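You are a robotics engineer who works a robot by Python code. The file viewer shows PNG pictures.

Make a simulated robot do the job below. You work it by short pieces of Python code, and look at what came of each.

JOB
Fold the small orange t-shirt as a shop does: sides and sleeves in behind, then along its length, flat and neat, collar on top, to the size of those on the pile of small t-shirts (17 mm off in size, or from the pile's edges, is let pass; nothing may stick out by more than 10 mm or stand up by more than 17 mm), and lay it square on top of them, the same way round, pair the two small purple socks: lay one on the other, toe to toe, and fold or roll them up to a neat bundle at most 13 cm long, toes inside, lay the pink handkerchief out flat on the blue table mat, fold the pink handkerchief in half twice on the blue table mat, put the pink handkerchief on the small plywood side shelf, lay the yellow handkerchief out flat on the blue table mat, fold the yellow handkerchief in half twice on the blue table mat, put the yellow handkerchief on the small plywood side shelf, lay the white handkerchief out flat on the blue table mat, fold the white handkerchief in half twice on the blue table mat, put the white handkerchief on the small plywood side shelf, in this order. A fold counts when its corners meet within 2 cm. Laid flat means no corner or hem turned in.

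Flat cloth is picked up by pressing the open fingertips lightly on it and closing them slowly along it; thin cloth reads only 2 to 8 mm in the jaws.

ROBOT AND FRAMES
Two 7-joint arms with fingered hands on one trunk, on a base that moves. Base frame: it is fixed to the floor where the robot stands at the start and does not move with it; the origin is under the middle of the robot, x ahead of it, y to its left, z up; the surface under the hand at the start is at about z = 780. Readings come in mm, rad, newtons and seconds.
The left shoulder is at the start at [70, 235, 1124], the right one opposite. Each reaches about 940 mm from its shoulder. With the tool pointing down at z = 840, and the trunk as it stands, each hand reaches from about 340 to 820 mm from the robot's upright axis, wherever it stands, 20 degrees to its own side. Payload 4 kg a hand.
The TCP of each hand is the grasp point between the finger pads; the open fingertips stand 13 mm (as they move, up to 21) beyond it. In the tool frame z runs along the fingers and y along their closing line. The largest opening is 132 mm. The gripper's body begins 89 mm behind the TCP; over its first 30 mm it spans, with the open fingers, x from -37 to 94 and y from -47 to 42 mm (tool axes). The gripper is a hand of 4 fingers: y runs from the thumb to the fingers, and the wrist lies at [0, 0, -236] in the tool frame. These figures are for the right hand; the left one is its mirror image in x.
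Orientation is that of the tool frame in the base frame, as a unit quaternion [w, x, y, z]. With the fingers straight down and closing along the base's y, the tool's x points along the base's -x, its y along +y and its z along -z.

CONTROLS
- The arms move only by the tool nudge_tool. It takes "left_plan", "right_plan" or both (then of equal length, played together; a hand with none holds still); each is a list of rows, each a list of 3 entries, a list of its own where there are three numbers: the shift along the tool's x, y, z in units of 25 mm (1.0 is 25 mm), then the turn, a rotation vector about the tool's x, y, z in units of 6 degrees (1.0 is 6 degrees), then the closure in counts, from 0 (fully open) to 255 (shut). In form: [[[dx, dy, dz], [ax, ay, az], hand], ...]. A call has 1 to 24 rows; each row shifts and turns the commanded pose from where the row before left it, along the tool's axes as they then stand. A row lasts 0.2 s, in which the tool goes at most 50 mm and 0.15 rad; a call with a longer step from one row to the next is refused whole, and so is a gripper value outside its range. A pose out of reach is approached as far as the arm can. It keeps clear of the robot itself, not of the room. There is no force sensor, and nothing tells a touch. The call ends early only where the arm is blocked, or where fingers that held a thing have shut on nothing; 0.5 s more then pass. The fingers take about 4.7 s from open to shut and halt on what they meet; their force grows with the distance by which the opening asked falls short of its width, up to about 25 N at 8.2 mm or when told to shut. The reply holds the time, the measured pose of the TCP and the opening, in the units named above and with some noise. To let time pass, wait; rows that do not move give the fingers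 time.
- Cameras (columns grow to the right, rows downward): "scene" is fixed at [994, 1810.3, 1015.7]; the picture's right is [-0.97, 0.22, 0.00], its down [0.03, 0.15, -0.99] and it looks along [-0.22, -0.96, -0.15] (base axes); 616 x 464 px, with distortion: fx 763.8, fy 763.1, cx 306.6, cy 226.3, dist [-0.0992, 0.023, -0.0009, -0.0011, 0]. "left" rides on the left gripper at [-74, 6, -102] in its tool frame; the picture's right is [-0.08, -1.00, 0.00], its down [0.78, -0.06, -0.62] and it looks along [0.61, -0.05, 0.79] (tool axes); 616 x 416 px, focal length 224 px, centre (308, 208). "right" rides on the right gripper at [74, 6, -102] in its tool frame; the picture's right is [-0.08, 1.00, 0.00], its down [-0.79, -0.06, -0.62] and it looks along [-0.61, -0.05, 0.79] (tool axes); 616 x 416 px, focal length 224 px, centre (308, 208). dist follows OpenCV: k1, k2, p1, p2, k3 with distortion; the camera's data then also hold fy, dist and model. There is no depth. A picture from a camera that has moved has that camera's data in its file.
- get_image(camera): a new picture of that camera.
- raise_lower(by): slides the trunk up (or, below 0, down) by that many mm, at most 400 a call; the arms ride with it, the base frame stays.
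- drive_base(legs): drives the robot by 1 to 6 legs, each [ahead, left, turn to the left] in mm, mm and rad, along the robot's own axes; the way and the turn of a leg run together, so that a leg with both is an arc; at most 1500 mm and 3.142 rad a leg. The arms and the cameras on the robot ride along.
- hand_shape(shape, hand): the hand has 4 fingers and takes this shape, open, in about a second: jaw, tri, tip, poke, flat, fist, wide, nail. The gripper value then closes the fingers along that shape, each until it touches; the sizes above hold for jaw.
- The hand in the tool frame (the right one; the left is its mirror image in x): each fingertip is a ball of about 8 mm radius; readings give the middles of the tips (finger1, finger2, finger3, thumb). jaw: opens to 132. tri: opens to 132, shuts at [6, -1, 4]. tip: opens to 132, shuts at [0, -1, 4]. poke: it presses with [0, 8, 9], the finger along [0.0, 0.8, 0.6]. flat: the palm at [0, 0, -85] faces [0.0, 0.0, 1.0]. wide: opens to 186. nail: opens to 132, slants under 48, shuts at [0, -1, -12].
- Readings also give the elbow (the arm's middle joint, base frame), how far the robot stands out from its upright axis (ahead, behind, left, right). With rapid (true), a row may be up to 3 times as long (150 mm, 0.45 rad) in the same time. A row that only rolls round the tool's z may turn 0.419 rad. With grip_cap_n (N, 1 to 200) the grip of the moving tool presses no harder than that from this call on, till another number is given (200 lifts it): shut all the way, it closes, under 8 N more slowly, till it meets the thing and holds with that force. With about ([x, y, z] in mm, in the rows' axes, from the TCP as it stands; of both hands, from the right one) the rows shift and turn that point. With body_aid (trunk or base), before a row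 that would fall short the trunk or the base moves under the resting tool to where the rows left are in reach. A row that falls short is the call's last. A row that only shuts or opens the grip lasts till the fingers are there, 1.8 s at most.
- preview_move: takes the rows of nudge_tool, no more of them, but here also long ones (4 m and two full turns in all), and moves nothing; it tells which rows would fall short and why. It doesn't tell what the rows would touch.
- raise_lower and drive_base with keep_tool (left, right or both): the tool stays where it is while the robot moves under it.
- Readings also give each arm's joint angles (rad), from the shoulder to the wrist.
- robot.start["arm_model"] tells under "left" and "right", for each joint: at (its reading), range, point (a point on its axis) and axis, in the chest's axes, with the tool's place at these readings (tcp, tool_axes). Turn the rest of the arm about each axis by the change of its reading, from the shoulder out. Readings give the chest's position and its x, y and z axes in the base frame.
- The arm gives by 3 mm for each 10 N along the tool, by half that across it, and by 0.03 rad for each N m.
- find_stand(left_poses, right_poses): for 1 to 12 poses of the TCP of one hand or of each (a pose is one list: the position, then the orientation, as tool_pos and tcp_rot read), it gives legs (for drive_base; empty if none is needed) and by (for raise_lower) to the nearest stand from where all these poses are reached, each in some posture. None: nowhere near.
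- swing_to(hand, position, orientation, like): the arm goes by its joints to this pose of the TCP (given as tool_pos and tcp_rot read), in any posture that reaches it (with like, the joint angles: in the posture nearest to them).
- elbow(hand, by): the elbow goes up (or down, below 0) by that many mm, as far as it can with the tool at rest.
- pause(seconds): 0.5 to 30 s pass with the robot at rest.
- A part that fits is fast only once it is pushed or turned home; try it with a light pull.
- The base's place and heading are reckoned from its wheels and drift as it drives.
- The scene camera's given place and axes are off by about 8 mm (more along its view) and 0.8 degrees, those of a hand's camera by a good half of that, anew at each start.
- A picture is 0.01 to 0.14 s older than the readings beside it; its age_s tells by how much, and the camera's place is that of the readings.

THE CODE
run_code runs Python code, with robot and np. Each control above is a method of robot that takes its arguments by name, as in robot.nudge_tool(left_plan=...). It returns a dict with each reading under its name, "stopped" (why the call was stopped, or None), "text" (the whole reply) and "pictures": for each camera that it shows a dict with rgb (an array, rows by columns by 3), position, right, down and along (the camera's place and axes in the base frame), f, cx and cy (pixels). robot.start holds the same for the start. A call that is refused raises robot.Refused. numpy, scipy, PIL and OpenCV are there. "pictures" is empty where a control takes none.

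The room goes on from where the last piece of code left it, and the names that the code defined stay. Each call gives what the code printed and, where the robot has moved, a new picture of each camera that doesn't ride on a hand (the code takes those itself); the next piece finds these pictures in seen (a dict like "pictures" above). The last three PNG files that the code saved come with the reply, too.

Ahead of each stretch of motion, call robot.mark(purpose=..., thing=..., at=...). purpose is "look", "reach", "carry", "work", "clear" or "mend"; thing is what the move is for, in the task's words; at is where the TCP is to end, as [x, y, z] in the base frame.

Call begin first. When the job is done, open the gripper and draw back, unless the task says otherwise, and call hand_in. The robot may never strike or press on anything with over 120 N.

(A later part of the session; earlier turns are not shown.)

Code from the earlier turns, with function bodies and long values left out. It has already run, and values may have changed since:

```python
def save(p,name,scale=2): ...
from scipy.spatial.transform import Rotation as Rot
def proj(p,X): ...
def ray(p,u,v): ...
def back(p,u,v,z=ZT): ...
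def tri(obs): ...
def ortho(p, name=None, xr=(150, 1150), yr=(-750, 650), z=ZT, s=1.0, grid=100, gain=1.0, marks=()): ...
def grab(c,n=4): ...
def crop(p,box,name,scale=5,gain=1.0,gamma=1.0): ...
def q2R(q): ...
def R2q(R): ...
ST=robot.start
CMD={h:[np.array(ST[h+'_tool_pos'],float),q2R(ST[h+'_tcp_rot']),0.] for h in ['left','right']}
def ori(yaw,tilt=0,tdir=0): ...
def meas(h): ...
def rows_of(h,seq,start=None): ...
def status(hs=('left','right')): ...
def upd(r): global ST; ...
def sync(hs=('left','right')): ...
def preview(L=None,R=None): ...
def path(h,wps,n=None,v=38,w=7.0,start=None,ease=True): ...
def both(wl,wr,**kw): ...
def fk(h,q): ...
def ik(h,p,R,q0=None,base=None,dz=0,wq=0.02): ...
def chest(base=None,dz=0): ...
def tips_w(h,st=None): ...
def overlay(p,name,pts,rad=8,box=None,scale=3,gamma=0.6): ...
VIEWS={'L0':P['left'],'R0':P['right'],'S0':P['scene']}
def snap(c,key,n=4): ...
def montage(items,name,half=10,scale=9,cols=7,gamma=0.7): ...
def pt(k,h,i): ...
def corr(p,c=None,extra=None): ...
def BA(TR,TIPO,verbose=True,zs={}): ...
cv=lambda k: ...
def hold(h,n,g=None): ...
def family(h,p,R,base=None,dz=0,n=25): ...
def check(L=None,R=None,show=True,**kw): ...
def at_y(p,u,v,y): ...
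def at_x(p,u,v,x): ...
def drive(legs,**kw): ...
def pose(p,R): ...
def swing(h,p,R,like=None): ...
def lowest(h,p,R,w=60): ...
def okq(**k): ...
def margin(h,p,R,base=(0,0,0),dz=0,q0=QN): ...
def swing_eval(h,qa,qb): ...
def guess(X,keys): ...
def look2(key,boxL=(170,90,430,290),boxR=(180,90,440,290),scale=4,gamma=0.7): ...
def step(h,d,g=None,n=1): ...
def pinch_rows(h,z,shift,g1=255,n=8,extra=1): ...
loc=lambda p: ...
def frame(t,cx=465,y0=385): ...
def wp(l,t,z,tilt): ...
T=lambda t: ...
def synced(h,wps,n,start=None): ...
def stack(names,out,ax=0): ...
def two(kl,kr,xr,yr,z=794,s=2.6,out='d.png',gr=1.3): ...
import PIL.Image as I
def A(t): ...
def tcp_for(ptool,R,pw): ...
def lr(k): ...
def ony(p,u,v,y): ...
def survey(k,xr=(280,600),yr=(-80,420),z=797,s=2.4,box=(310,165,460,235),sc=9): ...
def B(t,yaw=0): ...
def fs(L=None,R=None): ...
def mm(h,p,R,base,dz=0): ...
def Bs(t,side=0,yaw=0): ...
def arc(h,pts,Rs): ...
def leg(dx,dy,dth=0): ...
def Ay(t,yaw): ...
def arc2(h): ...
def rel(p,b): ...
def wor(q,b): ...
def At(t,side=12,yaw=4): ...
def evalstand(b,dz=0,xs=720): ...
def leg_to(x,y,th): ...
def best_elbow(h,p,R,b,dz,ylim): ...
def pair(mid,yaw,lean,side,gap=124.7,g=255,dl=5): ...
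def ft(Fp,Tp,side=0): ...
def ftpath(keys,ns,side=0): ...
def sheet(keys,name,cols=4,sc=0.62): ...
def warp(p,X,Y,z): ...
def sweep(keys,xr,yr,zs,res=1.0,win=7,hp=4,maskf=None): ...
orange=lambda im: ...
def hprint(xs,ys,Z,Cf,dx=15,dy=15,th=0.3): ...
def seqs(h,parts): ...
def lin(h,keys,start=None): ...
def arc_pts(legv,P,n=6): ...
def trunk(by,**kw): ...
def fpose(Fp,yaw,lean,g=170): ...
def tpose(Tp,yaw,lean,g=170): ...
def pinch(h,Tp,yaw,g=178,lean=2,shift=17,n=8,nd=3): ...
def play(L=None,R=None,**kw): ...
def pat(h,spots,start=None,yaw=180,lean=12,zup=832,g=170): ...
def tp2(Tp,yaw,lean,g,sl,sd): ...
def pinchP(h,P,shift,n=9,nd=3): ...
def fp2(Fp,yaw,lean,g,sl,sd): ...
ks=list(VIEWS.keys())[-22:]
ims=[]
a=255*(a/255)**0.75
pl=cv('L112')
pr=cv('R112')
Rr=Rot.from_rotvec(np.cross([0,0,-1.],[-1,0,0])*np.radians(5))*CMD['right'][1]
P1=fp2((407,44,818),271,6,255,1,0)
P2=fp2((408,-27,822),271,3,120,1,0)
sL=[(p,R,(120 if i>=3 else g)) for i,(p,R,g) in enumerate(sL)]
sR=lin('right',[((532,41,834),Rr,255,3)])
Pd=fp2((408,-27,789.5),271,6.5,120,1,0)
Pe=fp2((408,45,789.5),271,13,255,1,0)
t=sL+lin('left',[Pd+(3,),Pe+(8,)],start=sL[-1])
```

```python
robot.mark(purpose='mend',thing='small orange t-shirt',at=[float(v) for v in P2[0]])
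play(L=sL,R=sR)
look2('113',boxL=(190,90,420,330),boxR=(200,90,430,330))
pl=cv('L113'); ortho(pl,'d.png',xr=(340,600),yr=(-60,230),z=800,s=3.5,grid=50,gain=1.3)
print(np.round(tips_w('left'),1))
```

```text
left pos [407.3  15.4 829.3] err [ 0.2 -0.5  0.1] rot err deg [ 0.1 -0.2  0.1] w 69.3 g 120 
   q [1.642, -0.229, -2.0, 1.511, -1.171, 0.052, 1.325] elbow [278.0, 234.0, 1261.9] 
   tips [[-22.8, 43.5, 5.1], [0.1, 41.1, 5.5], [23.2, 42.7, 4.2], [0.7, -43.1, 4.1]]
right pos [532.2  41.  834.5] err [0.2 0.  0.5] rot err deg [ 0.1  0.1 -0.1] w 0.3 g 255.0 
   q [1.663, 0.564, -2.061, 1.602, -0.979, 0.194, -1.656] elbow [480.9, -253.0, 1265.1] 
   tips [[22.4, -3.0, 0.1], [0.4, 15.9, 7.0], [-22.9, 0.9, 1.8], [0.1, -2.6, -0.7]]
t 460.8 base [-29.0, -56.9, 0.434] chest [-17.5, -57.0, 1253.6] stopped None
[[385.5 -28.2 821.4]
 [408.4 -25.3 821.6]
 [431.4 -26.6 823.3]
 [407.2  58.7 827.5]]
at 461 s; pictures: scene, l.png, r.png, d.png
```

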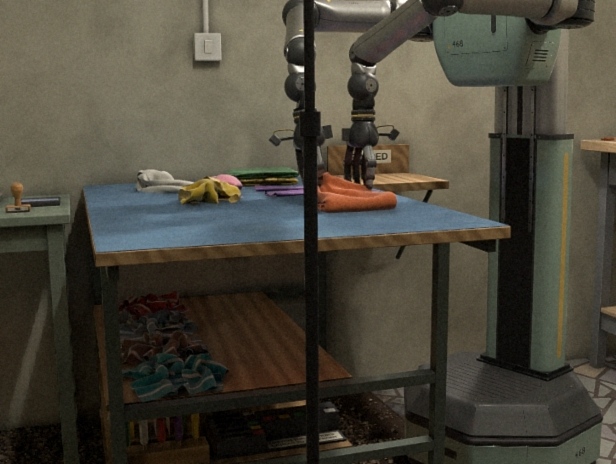

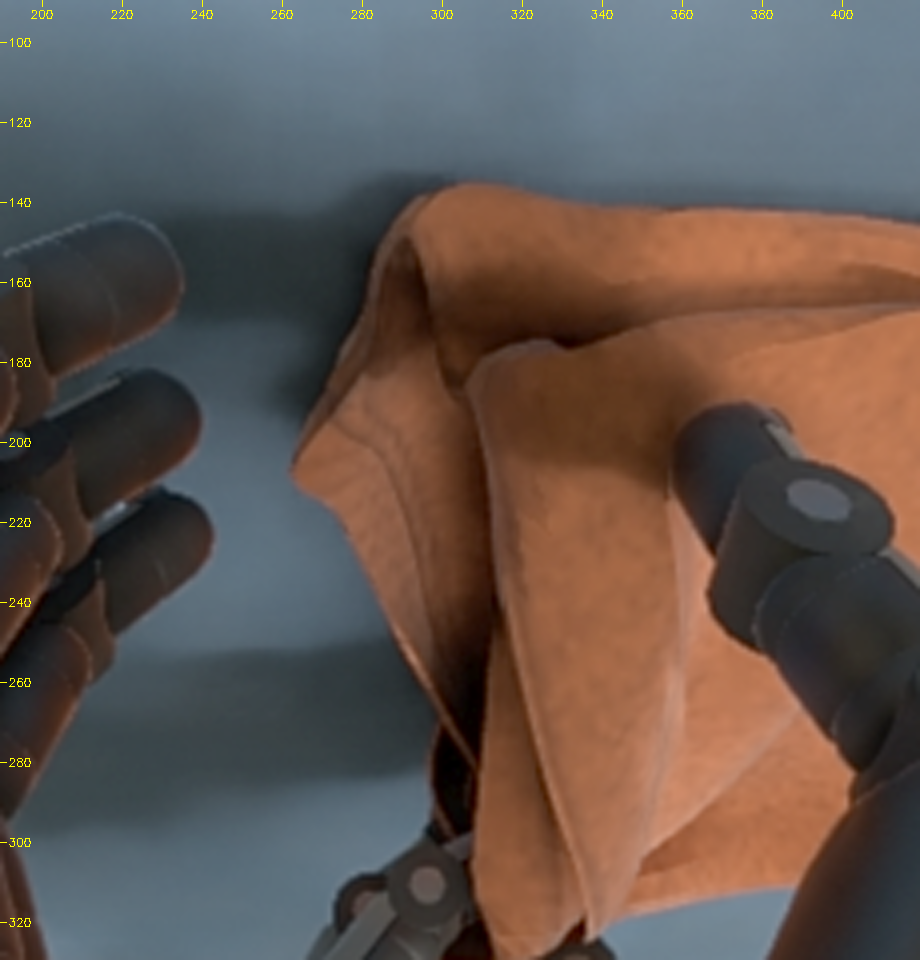

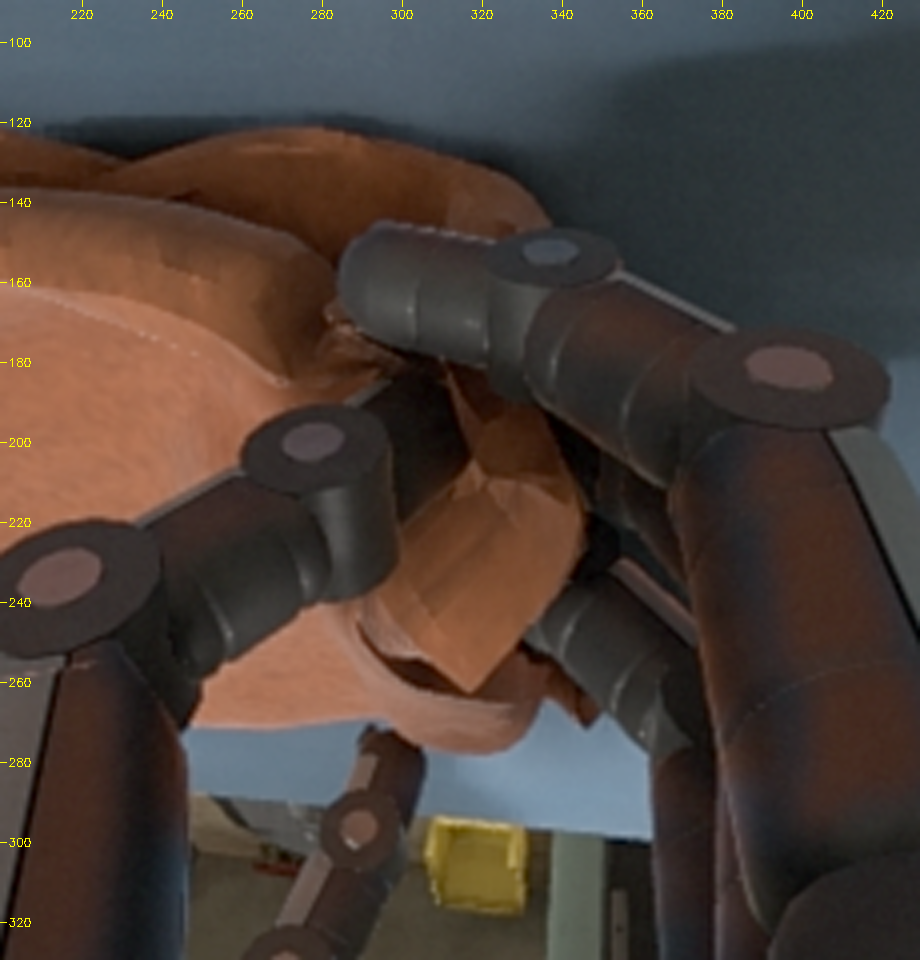

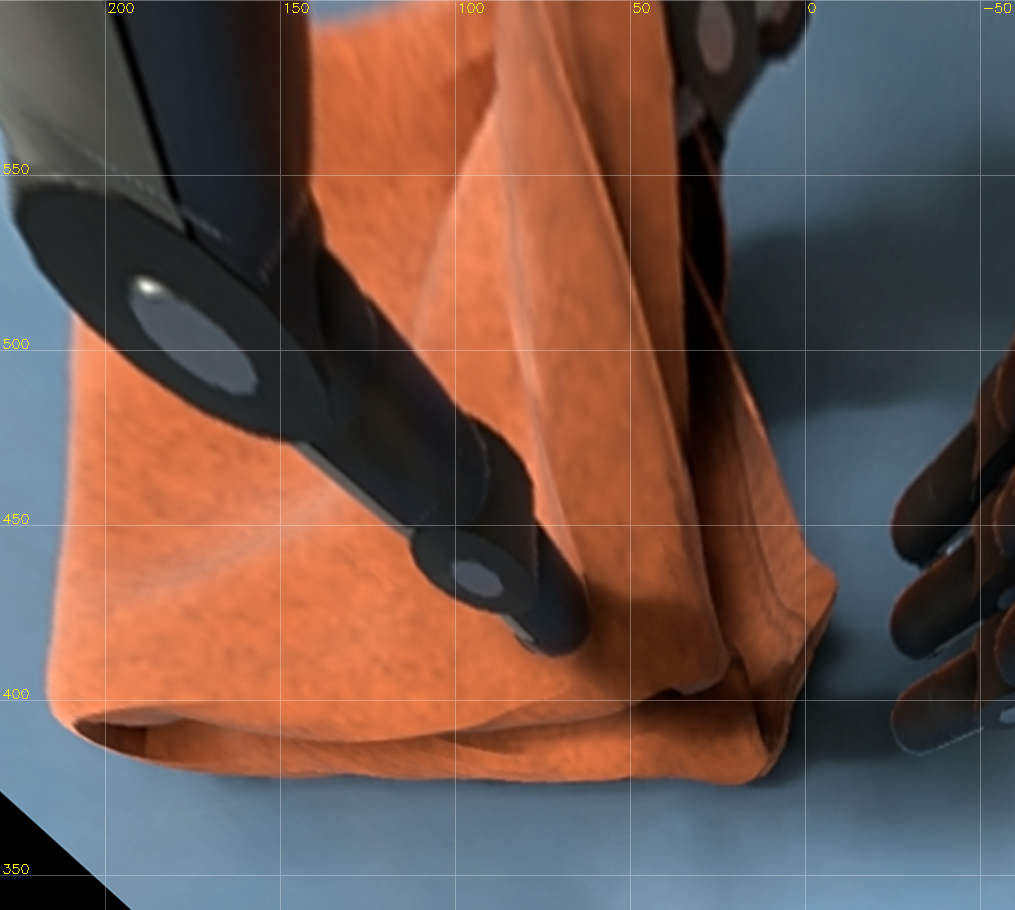

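```python
robot.mark(purpose='mend',thing='small orange t-shirt',at=[408,48,855])
s=lin('left',[fp2((408,-22,795),271,6.5,120,0.5,0)+(2,),fp2((408,-21,789.5),271,6.5,120,0.5,0)+(2,)])
gs=np.linspace(120,255,14)[1:]
for i,g in enumerate(gs):
    d=18+132*(1-g/255); ty=66-8*(i+1)/13
    lean=min(12,np.degrees(np.arcsin(min(1,10/d))))
    s.append(fp2((408,ty-d*np.cos(np.radians(lean)),789.3),271,lean,g,0.5,0))
s+= [s[-1]]
play(L=s)
print(np.round(tips_w('left'),1))
pL,RL,_=CMD['left']; pR,RR,_=CMD['right']
play(L=lin('left',[((406,52,860),RL,255,4)]),R=lin('right',[((532,45,866),RR,255,4)]))
look2('114',boxL=(190,90,420,330),boxR=(200,90,430,330))
snap('scene','S114',n=10); crop(VIEWS['S114'],(310,150,460,235),'s.png',scale=8,gamma=0.6)
```

```text
left pos [408.2  44.3 799.3] err [ 0.4 -3.2  3.4] rot err deg [-0.6 -0.2 -0.2] w 8.8 g 255.0 
   q [1.6, -0.314, -2.096, 1.4, -1.23, 0.042, 1.299] elbow [280.8, 206.0, 1244.8] 
   tips [[-22.9, 2.0, 0.8], [0.4, 17.0, 5.4], [23.0, 9.7, 3.2], [0.6, -2.7, -1.5]]
t 464.9 base [-29.0, -57.0, 0.434] chest [-18.9, -57.9, 1253.4] stopped None
[[385.3  42.2 797.9]
 [408.9  28.7 790.7]
 [431.4  35.8 794.5]
 [408.7  46.7 801.3]]
left pos [406.7  51.4 859.8] err [ 0.7 -0.6 -0.2] rot err deg [-0.3 -0.1 -0.1] w 6.3 g 255.0 
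   q [1.733, -0.262, -2.004, 1.524, -1.297, 0.113, 1.344] elbow [278.2, 222.1, 1288.1] 
   tips [[-23.3, 0.1, 0.4], [0.1, 16.4, 5.5], [23.0, 6.7, 2.8], [-0.4, -3.4, -2.0]]
right pos [532.   45.1 866.2] err [0.  0.1 0.2] rot err deg [ 0.1  0.1 -0.1] w 0.3 g 255.0 
   q [1.723, 0.572, -2.033, 1.637, -1.031, 0.227, -1.628] elbow [479.0, -256.0, 1280.1] 
   tips [[22.4, -3.0, 0.1], [0.4, 15.9, 7.0], [-22.9, 0.9, 1.8], [0.1, -2.6, -0.7]]
t 466.3 base [-29.0, -56.9, 0.434] chest [-17.9, -57.1, 1250.1] stopped None
at 466 s; pictures: scene, l.png, r.png, s.png
```

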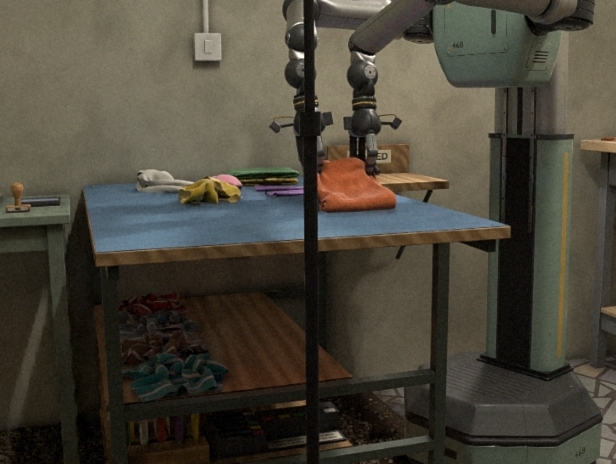

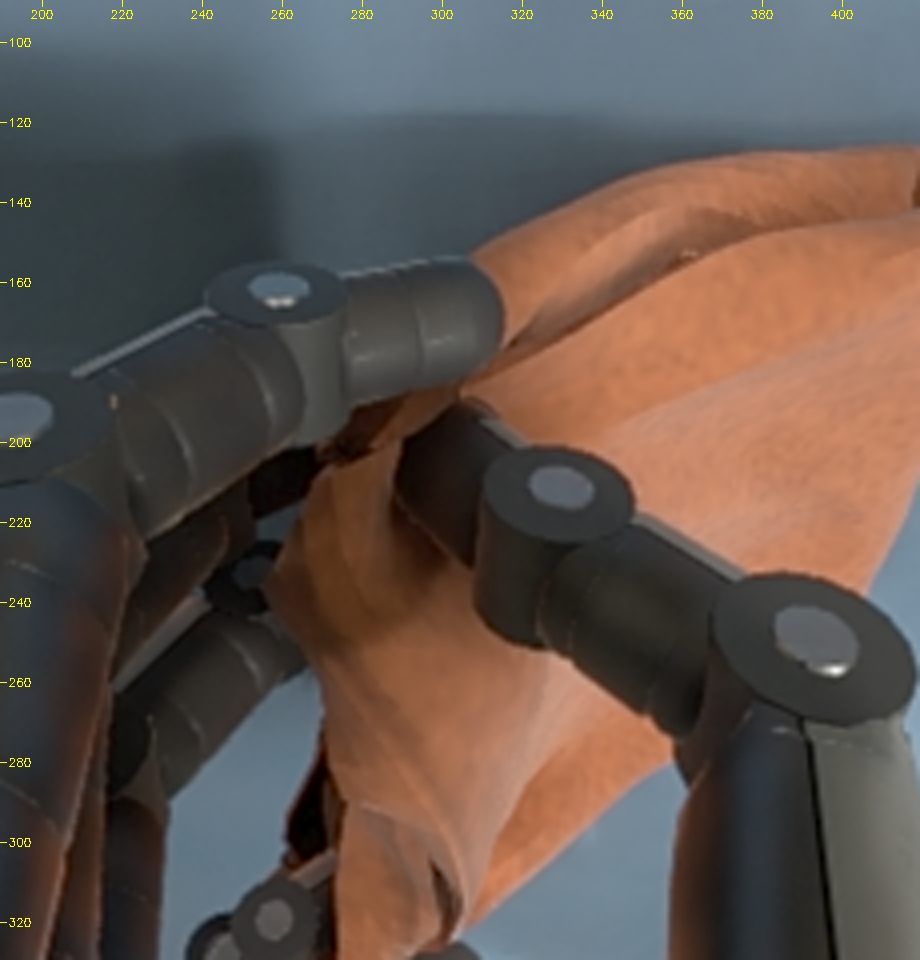

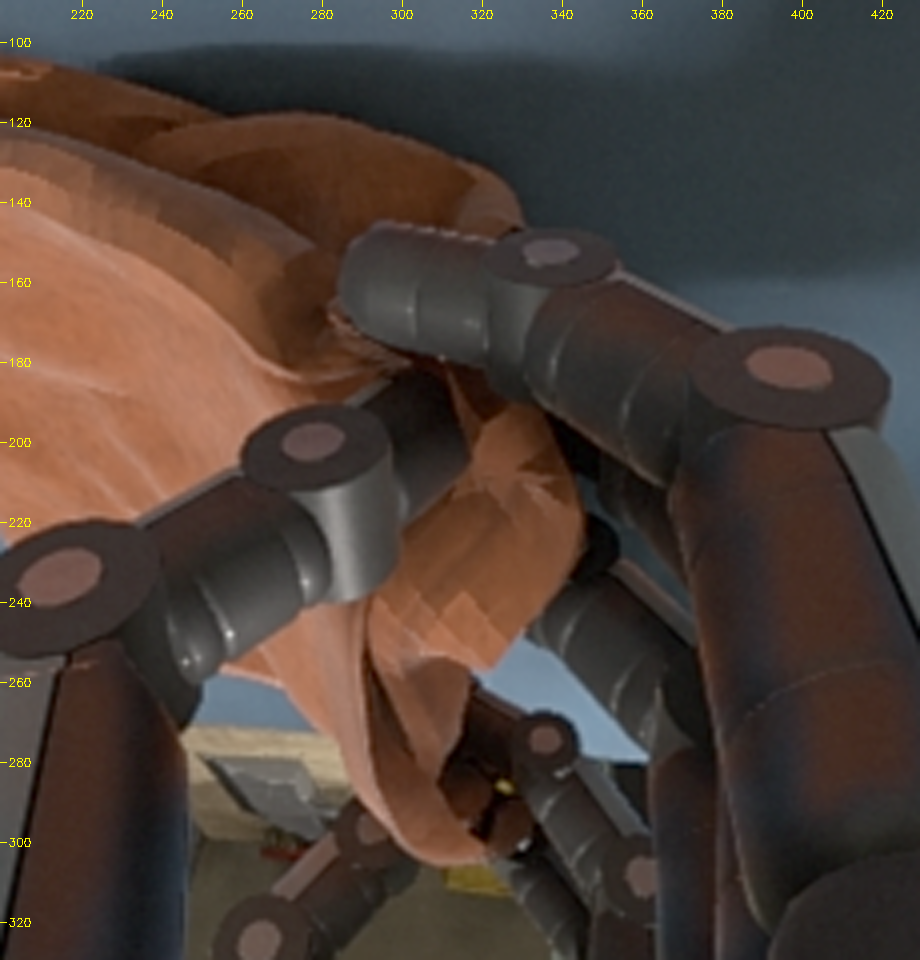

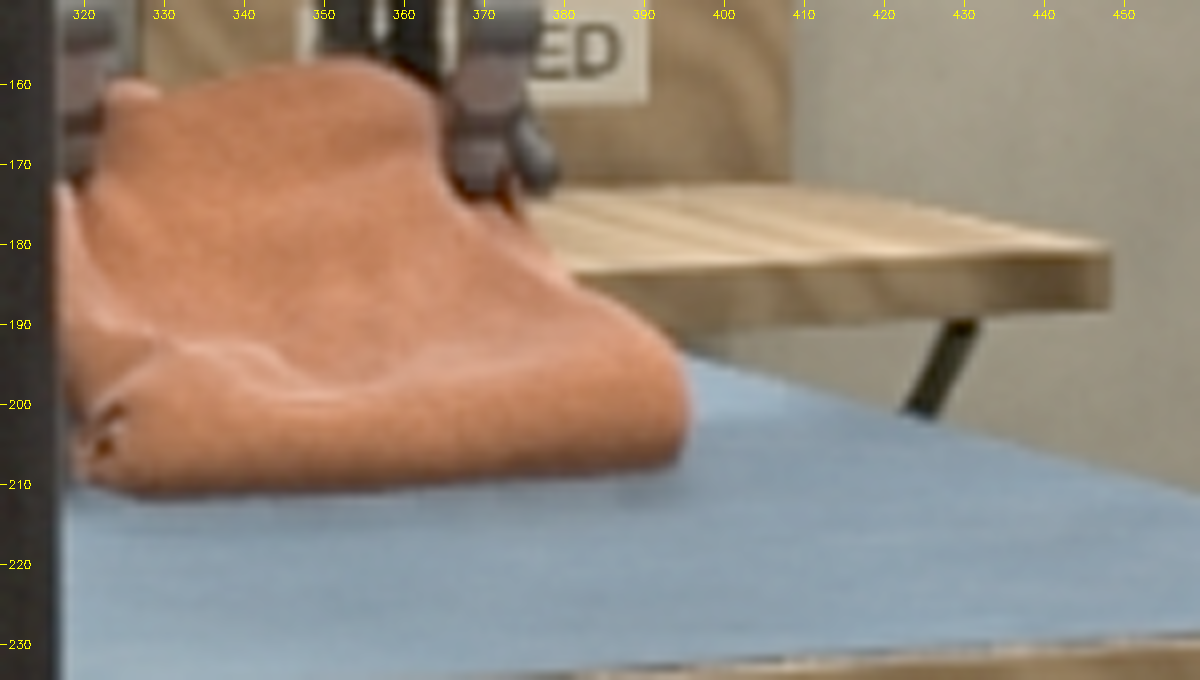

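```python
robot.mark(purpose='carry',thing='small orange t-shirt',at=[470,75,1030])
RL2=tp2((0,0,0),271,0,255,2.4,0)[1]; RR2=tp2((0,0,0),271,0,255,4,180)[1]
wl=[((407,85,935),RL,255),((406,85,1025),RL2,255)]; wr=[((532,80,943),RR,255),((532,85,1035),RR2,255)]
L,R=both(wl,wr,n=9)
play(L=L,R=R)
snap('left','L115',n=6); snap('right','R115',n=6); lr('115')
snap('scene','S115',n=10); crop(VIEWS['S115'],(290,90,440,225),'s.png',scale=8,gamma=0.6)
```

```text
left pos [ 406.4   85.1 1024.9] err [ 0.4  0.1 -0.1] rot err deg [-0.2 -0.  -0.1] w 3.5 g 255 
   q [2.058, 0.073, -1.834, 1.801, -1.218, 0.374, 1.318] elbow [216.9, 318.0, 1404.9] 
   tips [[-22.7, -1.2, 0.4], [0.8, 17.0, 6.5], [22.8, 7.0, 4.2], [0.1, -1.7, -1.3]]
right pos [ 532.3   84.8 1035.4] err [ 0.3 -0.2  0.4] rot err deg [ 0.1  0.1 -0.3] w 0.3 g 255 
   q [2.087, 0.319, -2.073, 1.539, -1.257, 0.559, -1.541] elbow [441.0, -184.0, 1403.1] 
   tips [[22.4, -3.0, 0.1], [0.4, 15.9, 7.0], [-22.9, 0.9, 1.8], [0.1, -2.6, -0.7]]
t 468.5 base [-29.0, -56.9, 0.434] chest [-18.3, -56.2, 1251.3] stopped None
at 470 s; pictures: scene, lr.png, s.png
```

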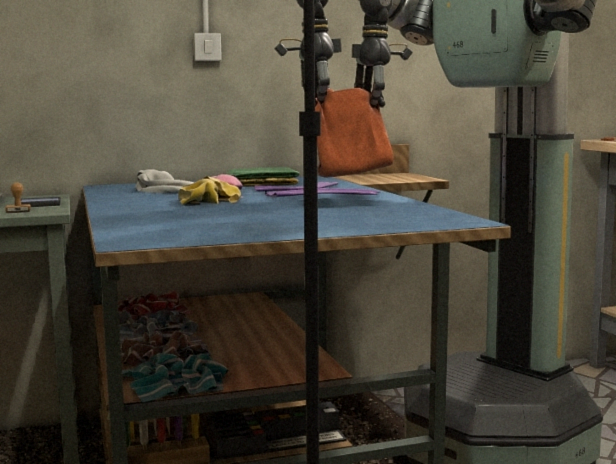

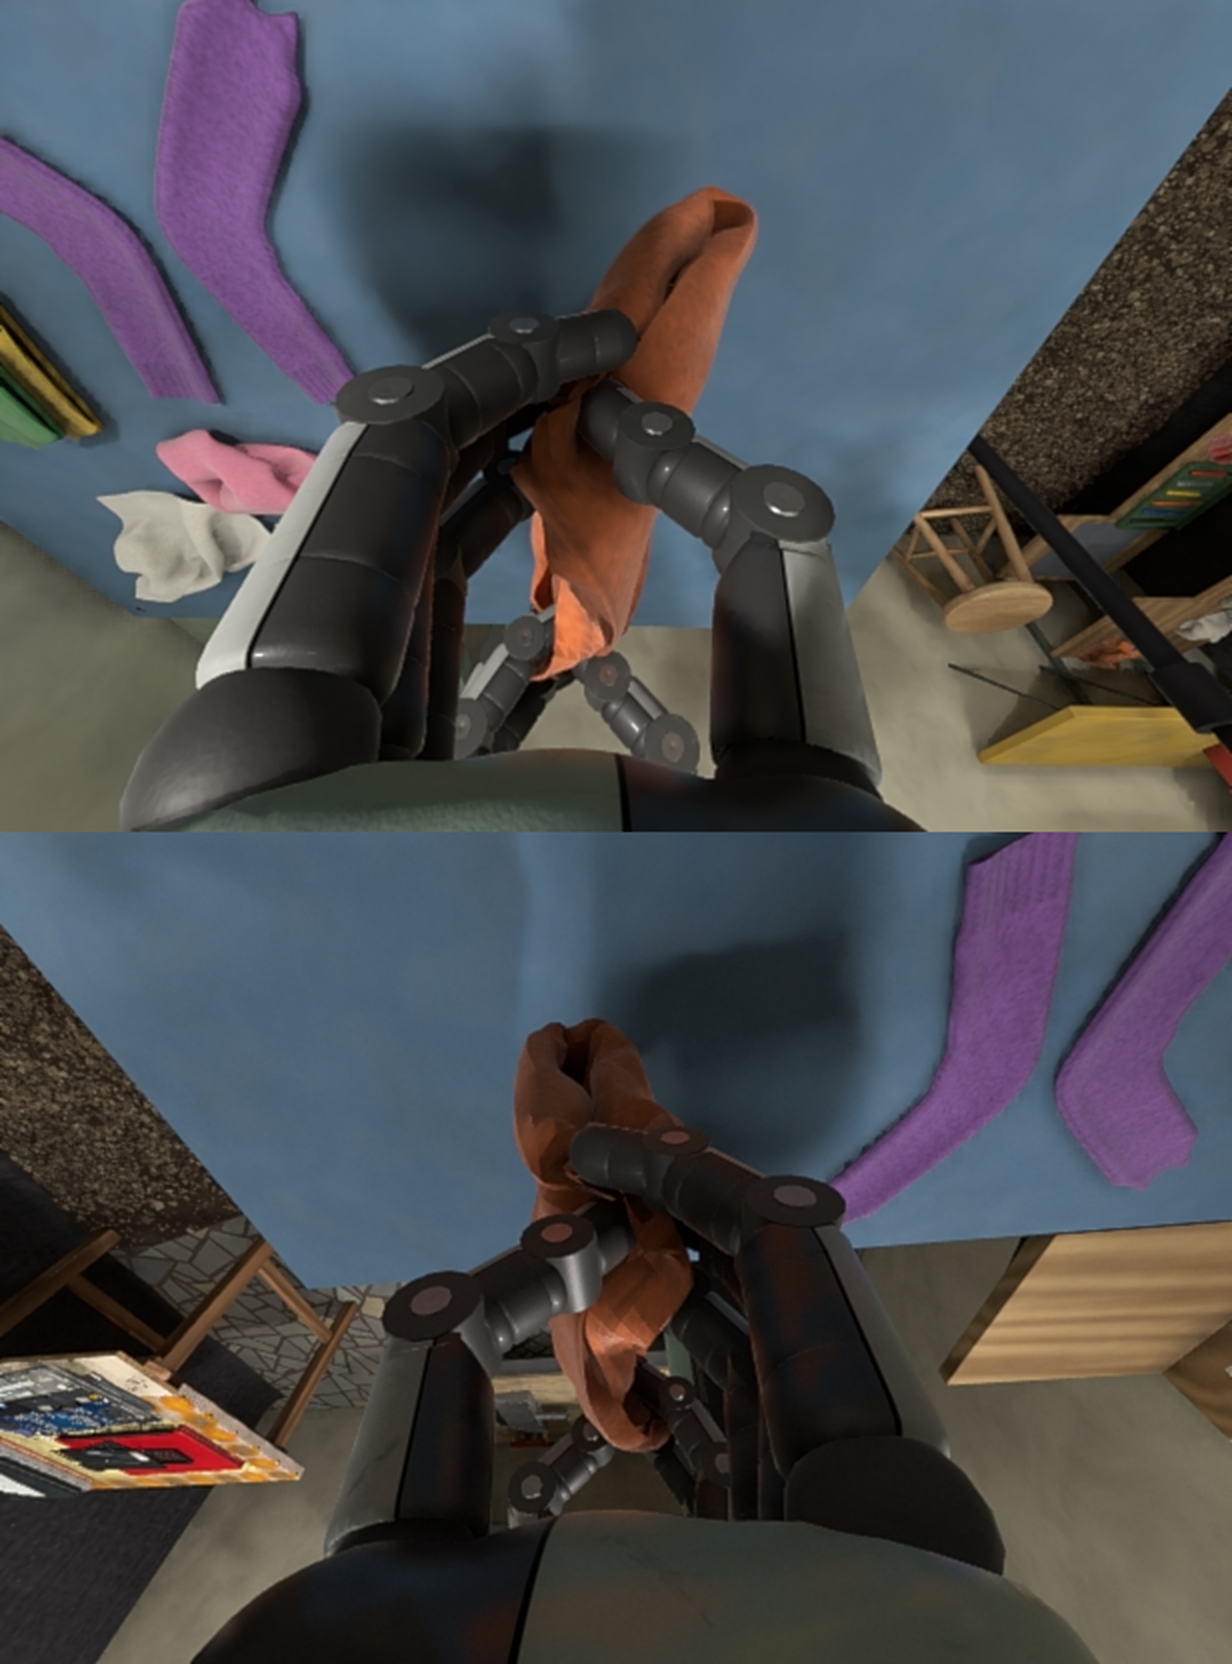

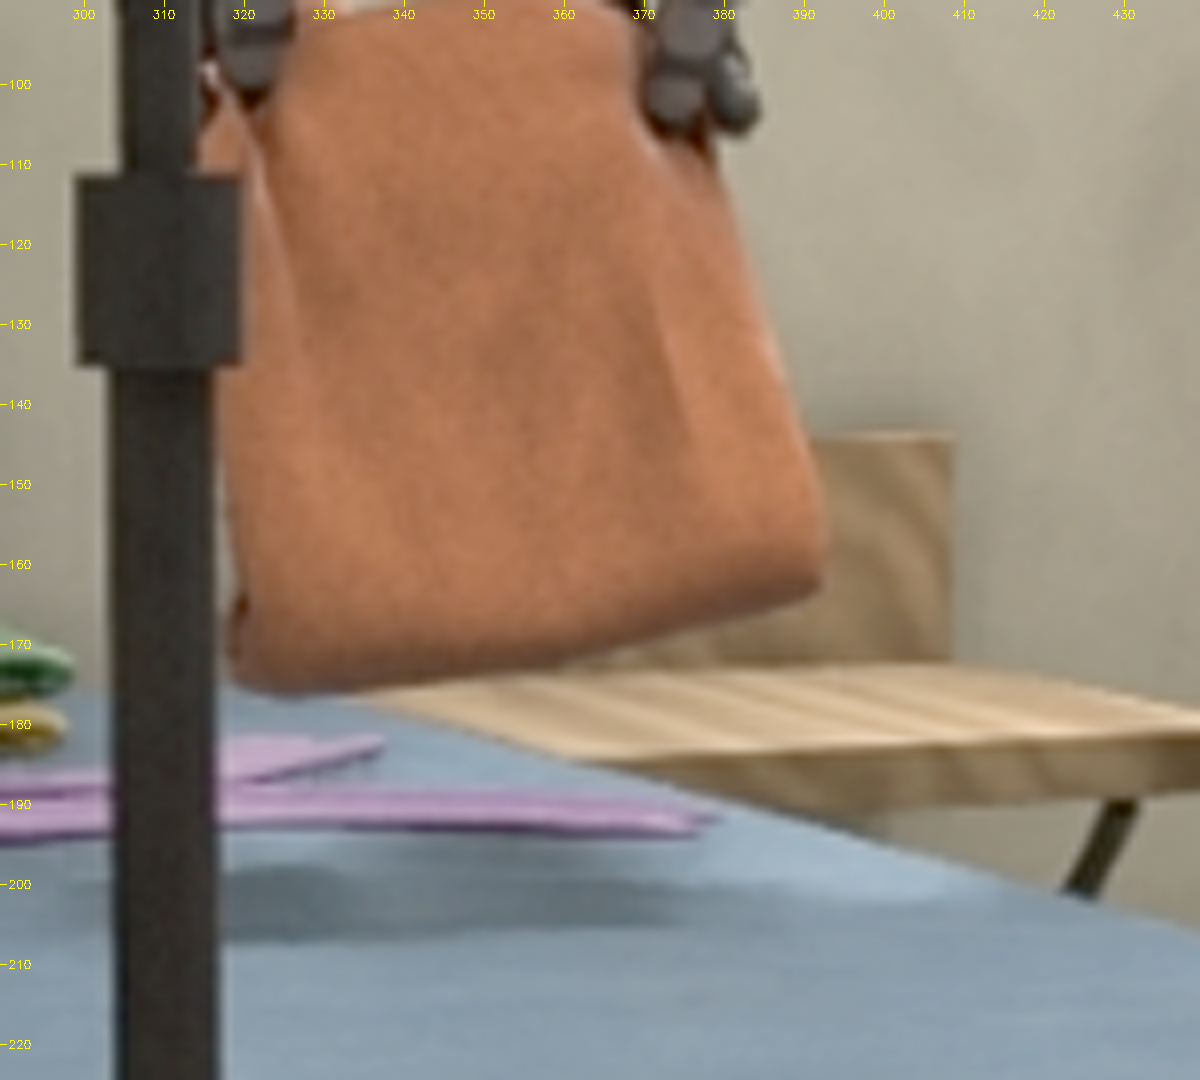

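```python
pl=cv('L115'); pr=cv('R115'); ps=cv('S115')
print(tri([(pl,362,97),(ps,391.5,162)]))
print(tri([(pr,287,97),(ps,319.5,174)]))
for h in ('left','right'):
    print(h,np.round(proj(ps,np.array(ST[h+'_tool_pos'])),1))
crop(VIEWS['R115'],(230,80,380,320),'r.png',scale=6,gamma=0.55)
crop(VIEWS['L115'],(240,80,390,350),'l.png',scale=5,gamma=0.7)
```

```text
(array([377.7, 139.9, 886.8]), [array([-0.8,  1.4]), array([0.6, 0.1])])
(array([540.7, 107.4, 862.4]), [array([ 0.4, -3.5]), array([ 1.5, -0.5])])
left [372.9 102.4]
right [321.3  98.4]
at 470 s; pictures: r.png, l.png
```

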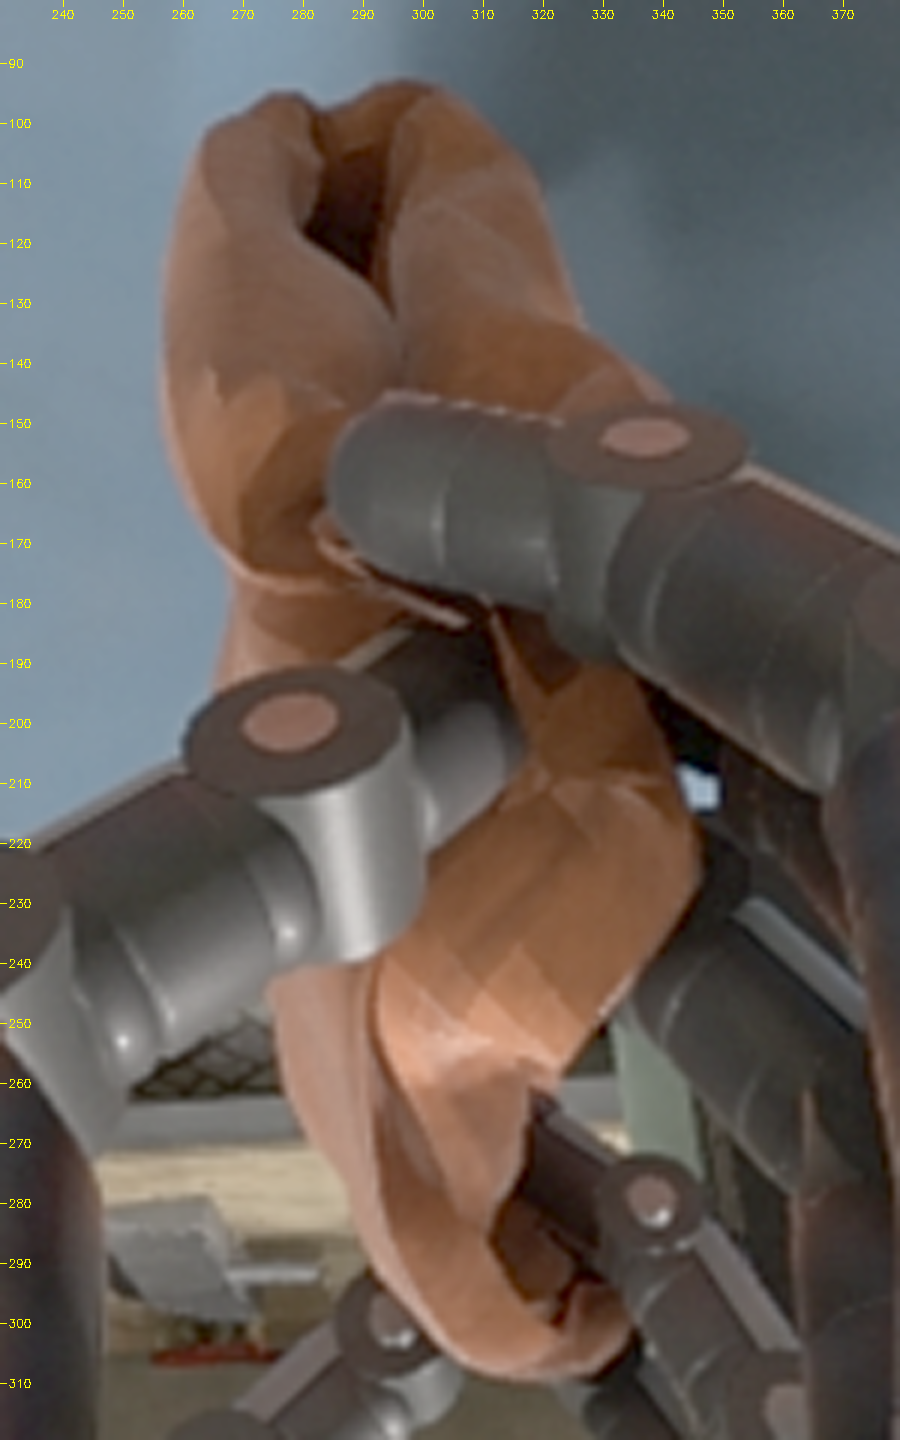

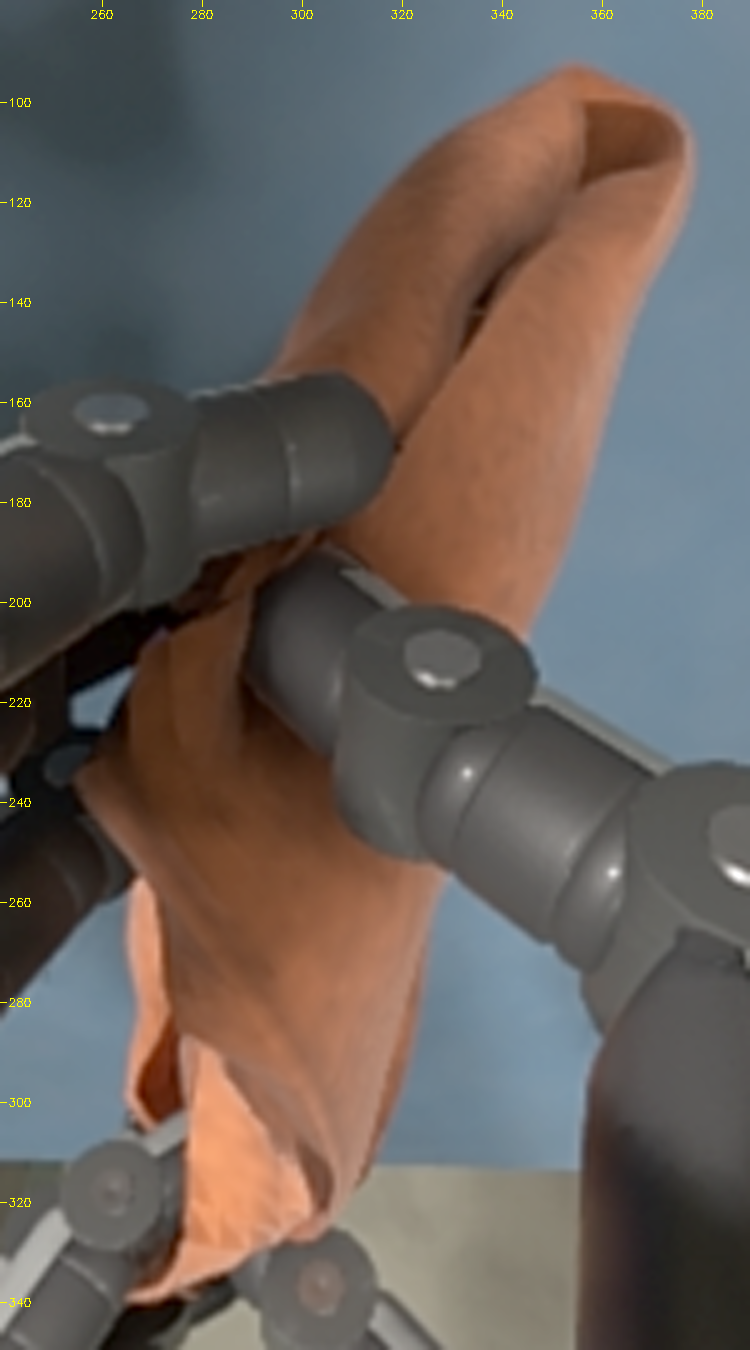

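```python
def RL_(lean,yaw=184,sl=6): return tp2((0,0,0),yaw,lean,255,sl,yaw+90)[1]
def RR_(lean,yaw=184,sl=0.5): return tp2((0,0,0),yaw,lean,255,sl,yaw-90)[1]
print(RL_(10).apply([0,0,1])*100,RR_(10).apply([0,0,1])*100)
PLs=[((470,-424,985),RL_(15)),((570,-419,935),RL_(15)),((620,-416,850),RL_(10)),((620,-416,850),RL_(0)),((690,-412,845),RL_(-15))]
PRs=[((476,-548,1012),RR_(15)),((590,-543,950),RR_(10)),((648,-540,850),RR_(5)),((648,-540,850),RR_(0)),((700,-537,845),RR_(-15))]
for b in [(71,-67,-0.50),(62,-55,-0.53),(75,-67,-0.42),(80,-75,-0.45)]:
  for dz in (-60,-30,0,40):
    print(b,dz,[mm('left',np.array(p,float),R,b,dz) for p,R in PLs],[mm('right',np.array(p,float),R,b,dz) for p,R in PRs])
```

```text
[-16.6 -11.5 -97.9] [-17.4  -0.4 -98.5]
(71, -67, -0.5) -60 [0.35, 0.32, 0.27, 0.32, 0.29] [0.06, -0.1, -0.24, -0.02, 0.41]
(71, -67, -0.5) -30 [0.35, 0.32, 0.25, 0.31, 0.28] [0.1, -0.07, -0.25, -0.03, 0.41]
(71, -67, -0.5) 0 [0.35, 0.32, 0.23, 0.3, 0.27] [0.13, -0.05, -0.28, -0.06, 0.35]
(71, -67, -0.5) 40 [0.35, 0.31, 0.17, 0.26, 0.25] [0.17, -0.04, -0.34, -0.12, 0.22]
(62, -55, -0.53) -60 [0.35, 0.32, 0.25, 0.31, 0.28] [0.0, -0.25, -0.39, -0.18, 0.16]
(62, -55, -0.53) -30 [0.35, 0.32, 0.23, 0.3, 0.28] [0.06, -0.22, -0.41, -0.19, 0.09]
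(62, -55, -0.53) 0 [0.35, 0.31, 0.2, 0.29, 0.26] [0.1, -0.2, -0.44, -0.23, -0.02]
(62, -55, -0.53) 40 [0.35, 0.3, 0.16, 0.25, 0.23] [0.14, -0.2, -0.5, -0.29, -0.1]
(75, -67, -0.42) -60 [0.25, 0.18, 0.09, 0.16, 0.13] [0.07, 0.03, -0.06, 0.27, 0.45]
(75, -67, -0.42) -30 [0.25, 0.17, 0.08, 0.15, 0.12] [0.11, 0.08, -0.07, 0.29, 0.44]
(75, -67, -0.42) 0 [0.25, 0.17, 0.05, 0.13, 0.09] [0.14, 0.13, -0.09, 0.29, 0.43]
(75, -67, -0.42) 40 [0.25, 0.15, 0.02, 0.08, 0.03] [0.17, 0.16, -0.14, 0.19, 0.4]
(80, -75, -0.45) -60 [0.33, 0.27, 0.21, 0.26, 0.24] [0.08, 0.04, -0.05, 0.27, 0.47]
(80, -75, -0.45) -30 [0.33, 0.27, 0.2, 0.26, 0.23] [0.12, 0.09, -0.07, 0.29, 0.5]
(80, -75, -0.45) 0 [0.33, 0.27, 0.17, 0.24, 0.22] [0.15, 0.13, -0.09, 0.29, 0.49]
(80, -75, -0.45) 40 [0.32, 0.25, 0.12, 0.21, 0.2] [0.18, 0.17, -0.15, 0.19, 0.46]
at 470 s; pictures: none, as the robot has not moved
```

```python
print(ST['stands out'])
robot.mark(purpose='carry',thing='small orange t-shirt',at=[465,-486,1020])
lg=leg_to(80,-75,-0.46); print(lg)
drive([lg])
snap('left','L116',n=6); snap('right','R116',n=6); lr('116')
```

```text
[670.0, 290.0, 300.0, 410.0]
[112.950090567702, -17.250258071283785, -0.894]
['robot x, y, heading: [76.9, -68.7, -0.412]', 'stands out: [670.0, 290.0, 300.0, 410.0]']
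left pos [ 471.1 -307.7 1024.5] err [0. 0. 0.] rot err deg [0. 0. 0.] w 2.4 g 255 
   q [2.065, 0.058, -1.824, 1.806, -1.225, 0.374, 1.34] elbow [517.0, -16.8, 1408.0] 
   tips [[-23.2, -3.6, -1.4], [0.8, 17.0, 6.5], [22.9, 6.0, 3.5], [-0.4, -0.7, -1.3]]
right pos [ 554.  -402.1 1035.9] err [0. 0. 0.] rot err deg [0. 0. 0.] w 0.0 g 255 
   q [2.101, 0.346, -2.066, 1.576, -1.26, 0.548, -1.532] elbow [283.9, -518.1, 1406.1] 
   tips [[22.4, -3.0, 0.1], [0.4, 16.9, 8.0], [-22.2, -0.4, 2.2], [-0.3, -0.4, -0.7]]
t 472.5 base [76.9, -68.7, -0.412] chest [93.3, -78.5, 1250.4] stopped None
at 476 s; pictures: scene, lr.png
```

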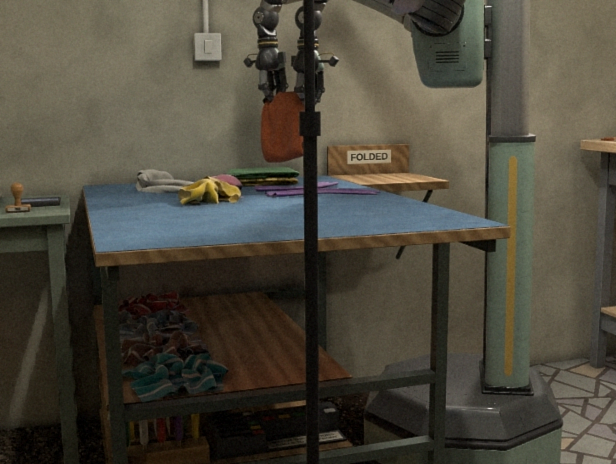

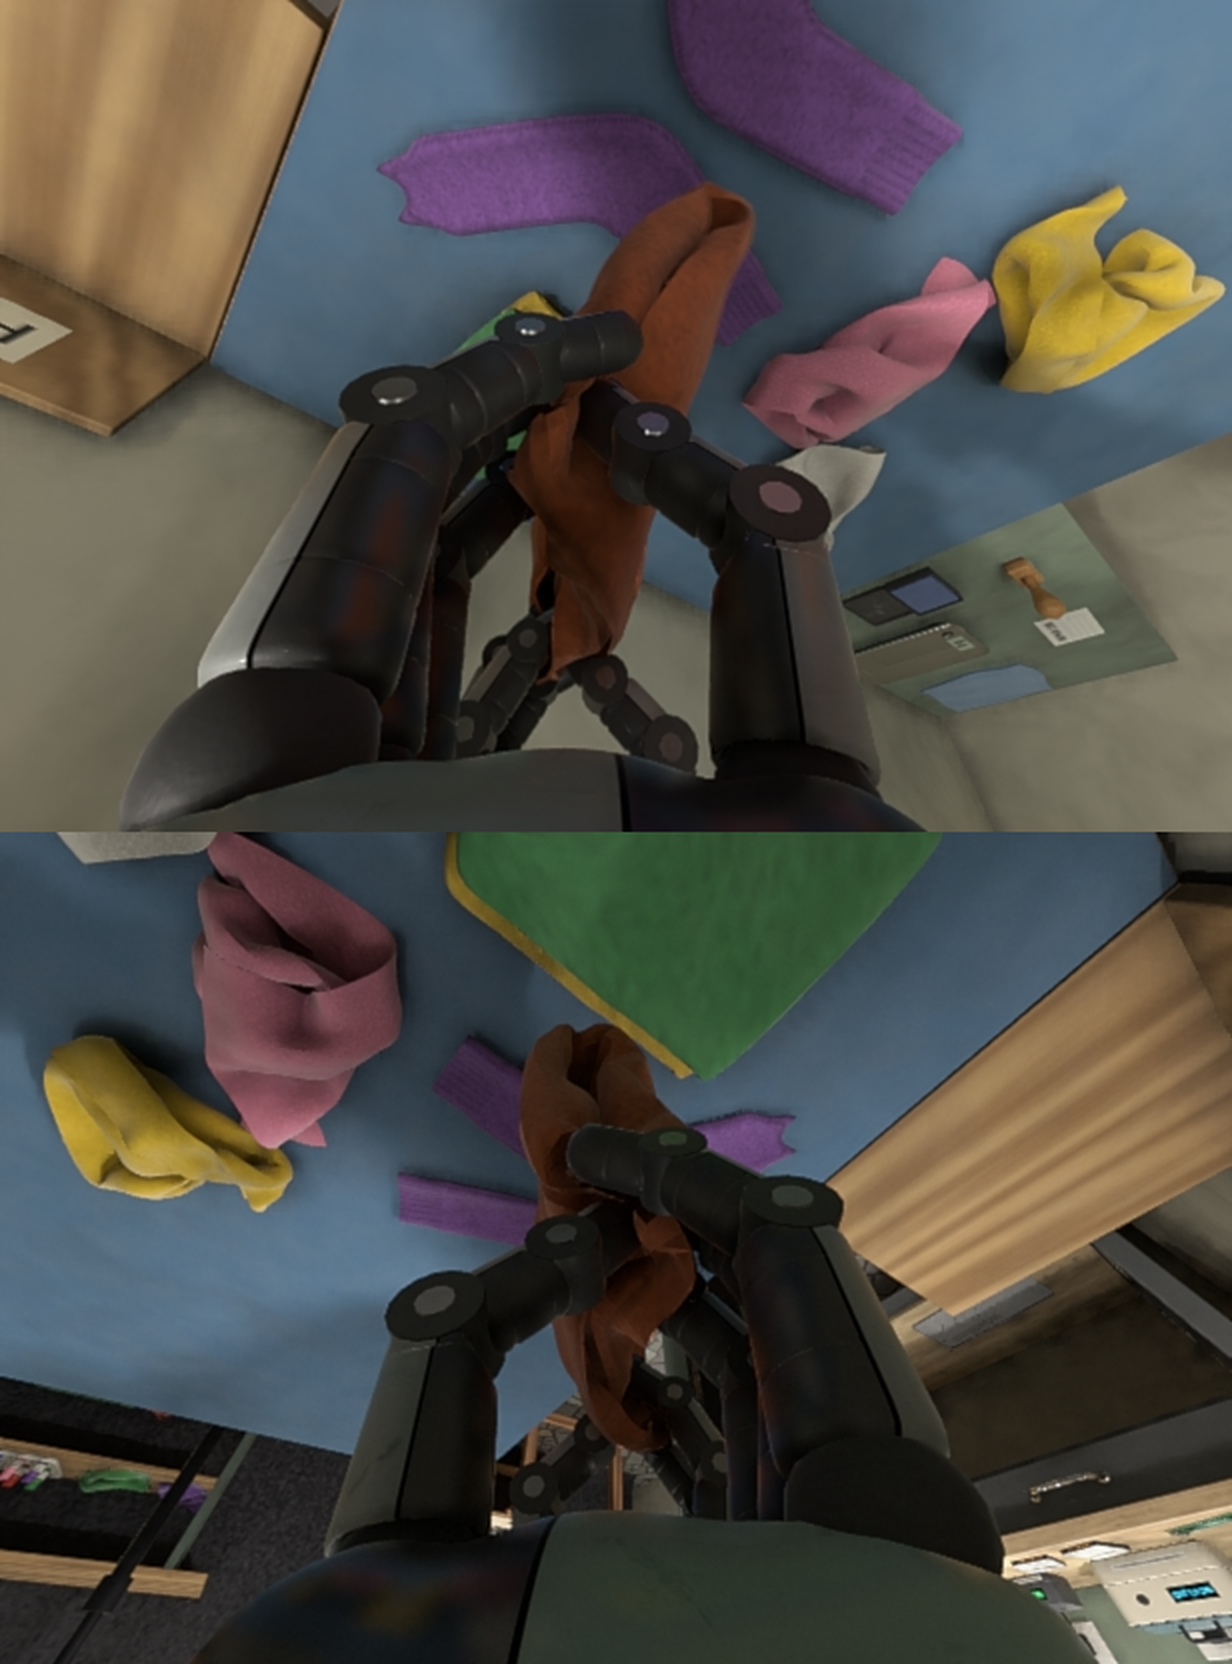

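```python
ortho(cv('R116'),'d.png',xr=(420,760),yr=(-680,-320),z=817,s=2.8,grid=50,gain=1.6,marks=[(479,-401),(487,-572),(670,-386),(678,-565)])
pl=cv('L116'); pr=cv('R116')
print(back(pl,105,182,784),back(pl,165,0,784),back(pl,180,235,784))
b=tuple(ST['robot x, y, heading'])
PLs=[((455,-424,1000),RL_(15)),((570,-419,935),RL_(10)),((620,-416,850),RL_(5)),((620,-416,850),RL_(0)),((690,-412,845),RL_(-15))]
PRs=[((476,-548,1030),RR_(5)),((590,-543,950),RR_(5)),((648,-540,850),RR_(3)),((648,-540,850),RR_(0)),((700,-537,845),RR_(-15))]
print([mm('left',np.array(p,float),R,b,0) for p,R in PLs],[mm('right',np.array(p,float),R,b,0) for p,R in PRs])
print([best_elbow('right',np.array(p,float),R,b,0,-600) for p,R in PRs])
```

```text
[ 322.8 -673.2  784. ] [ 292.  -352.7  784. ] [ 483.3 -708.4  784. ]
[0.25, 0.18, 0.09, 0.12, 0.09] [0.22, 0.24, 0.09, 0.31, 0.42]
[(0.22, array([ 221., -578., 1416.])), (0.24, array([ 332., -515., 1334.])), (0.09, array([ 384., -433., 1214.])), (0.31, array([ 371., -468., 1232.])), (0.42, array([ 346., -513., 1238.]))]
at 476 s; pictures: d.png
```

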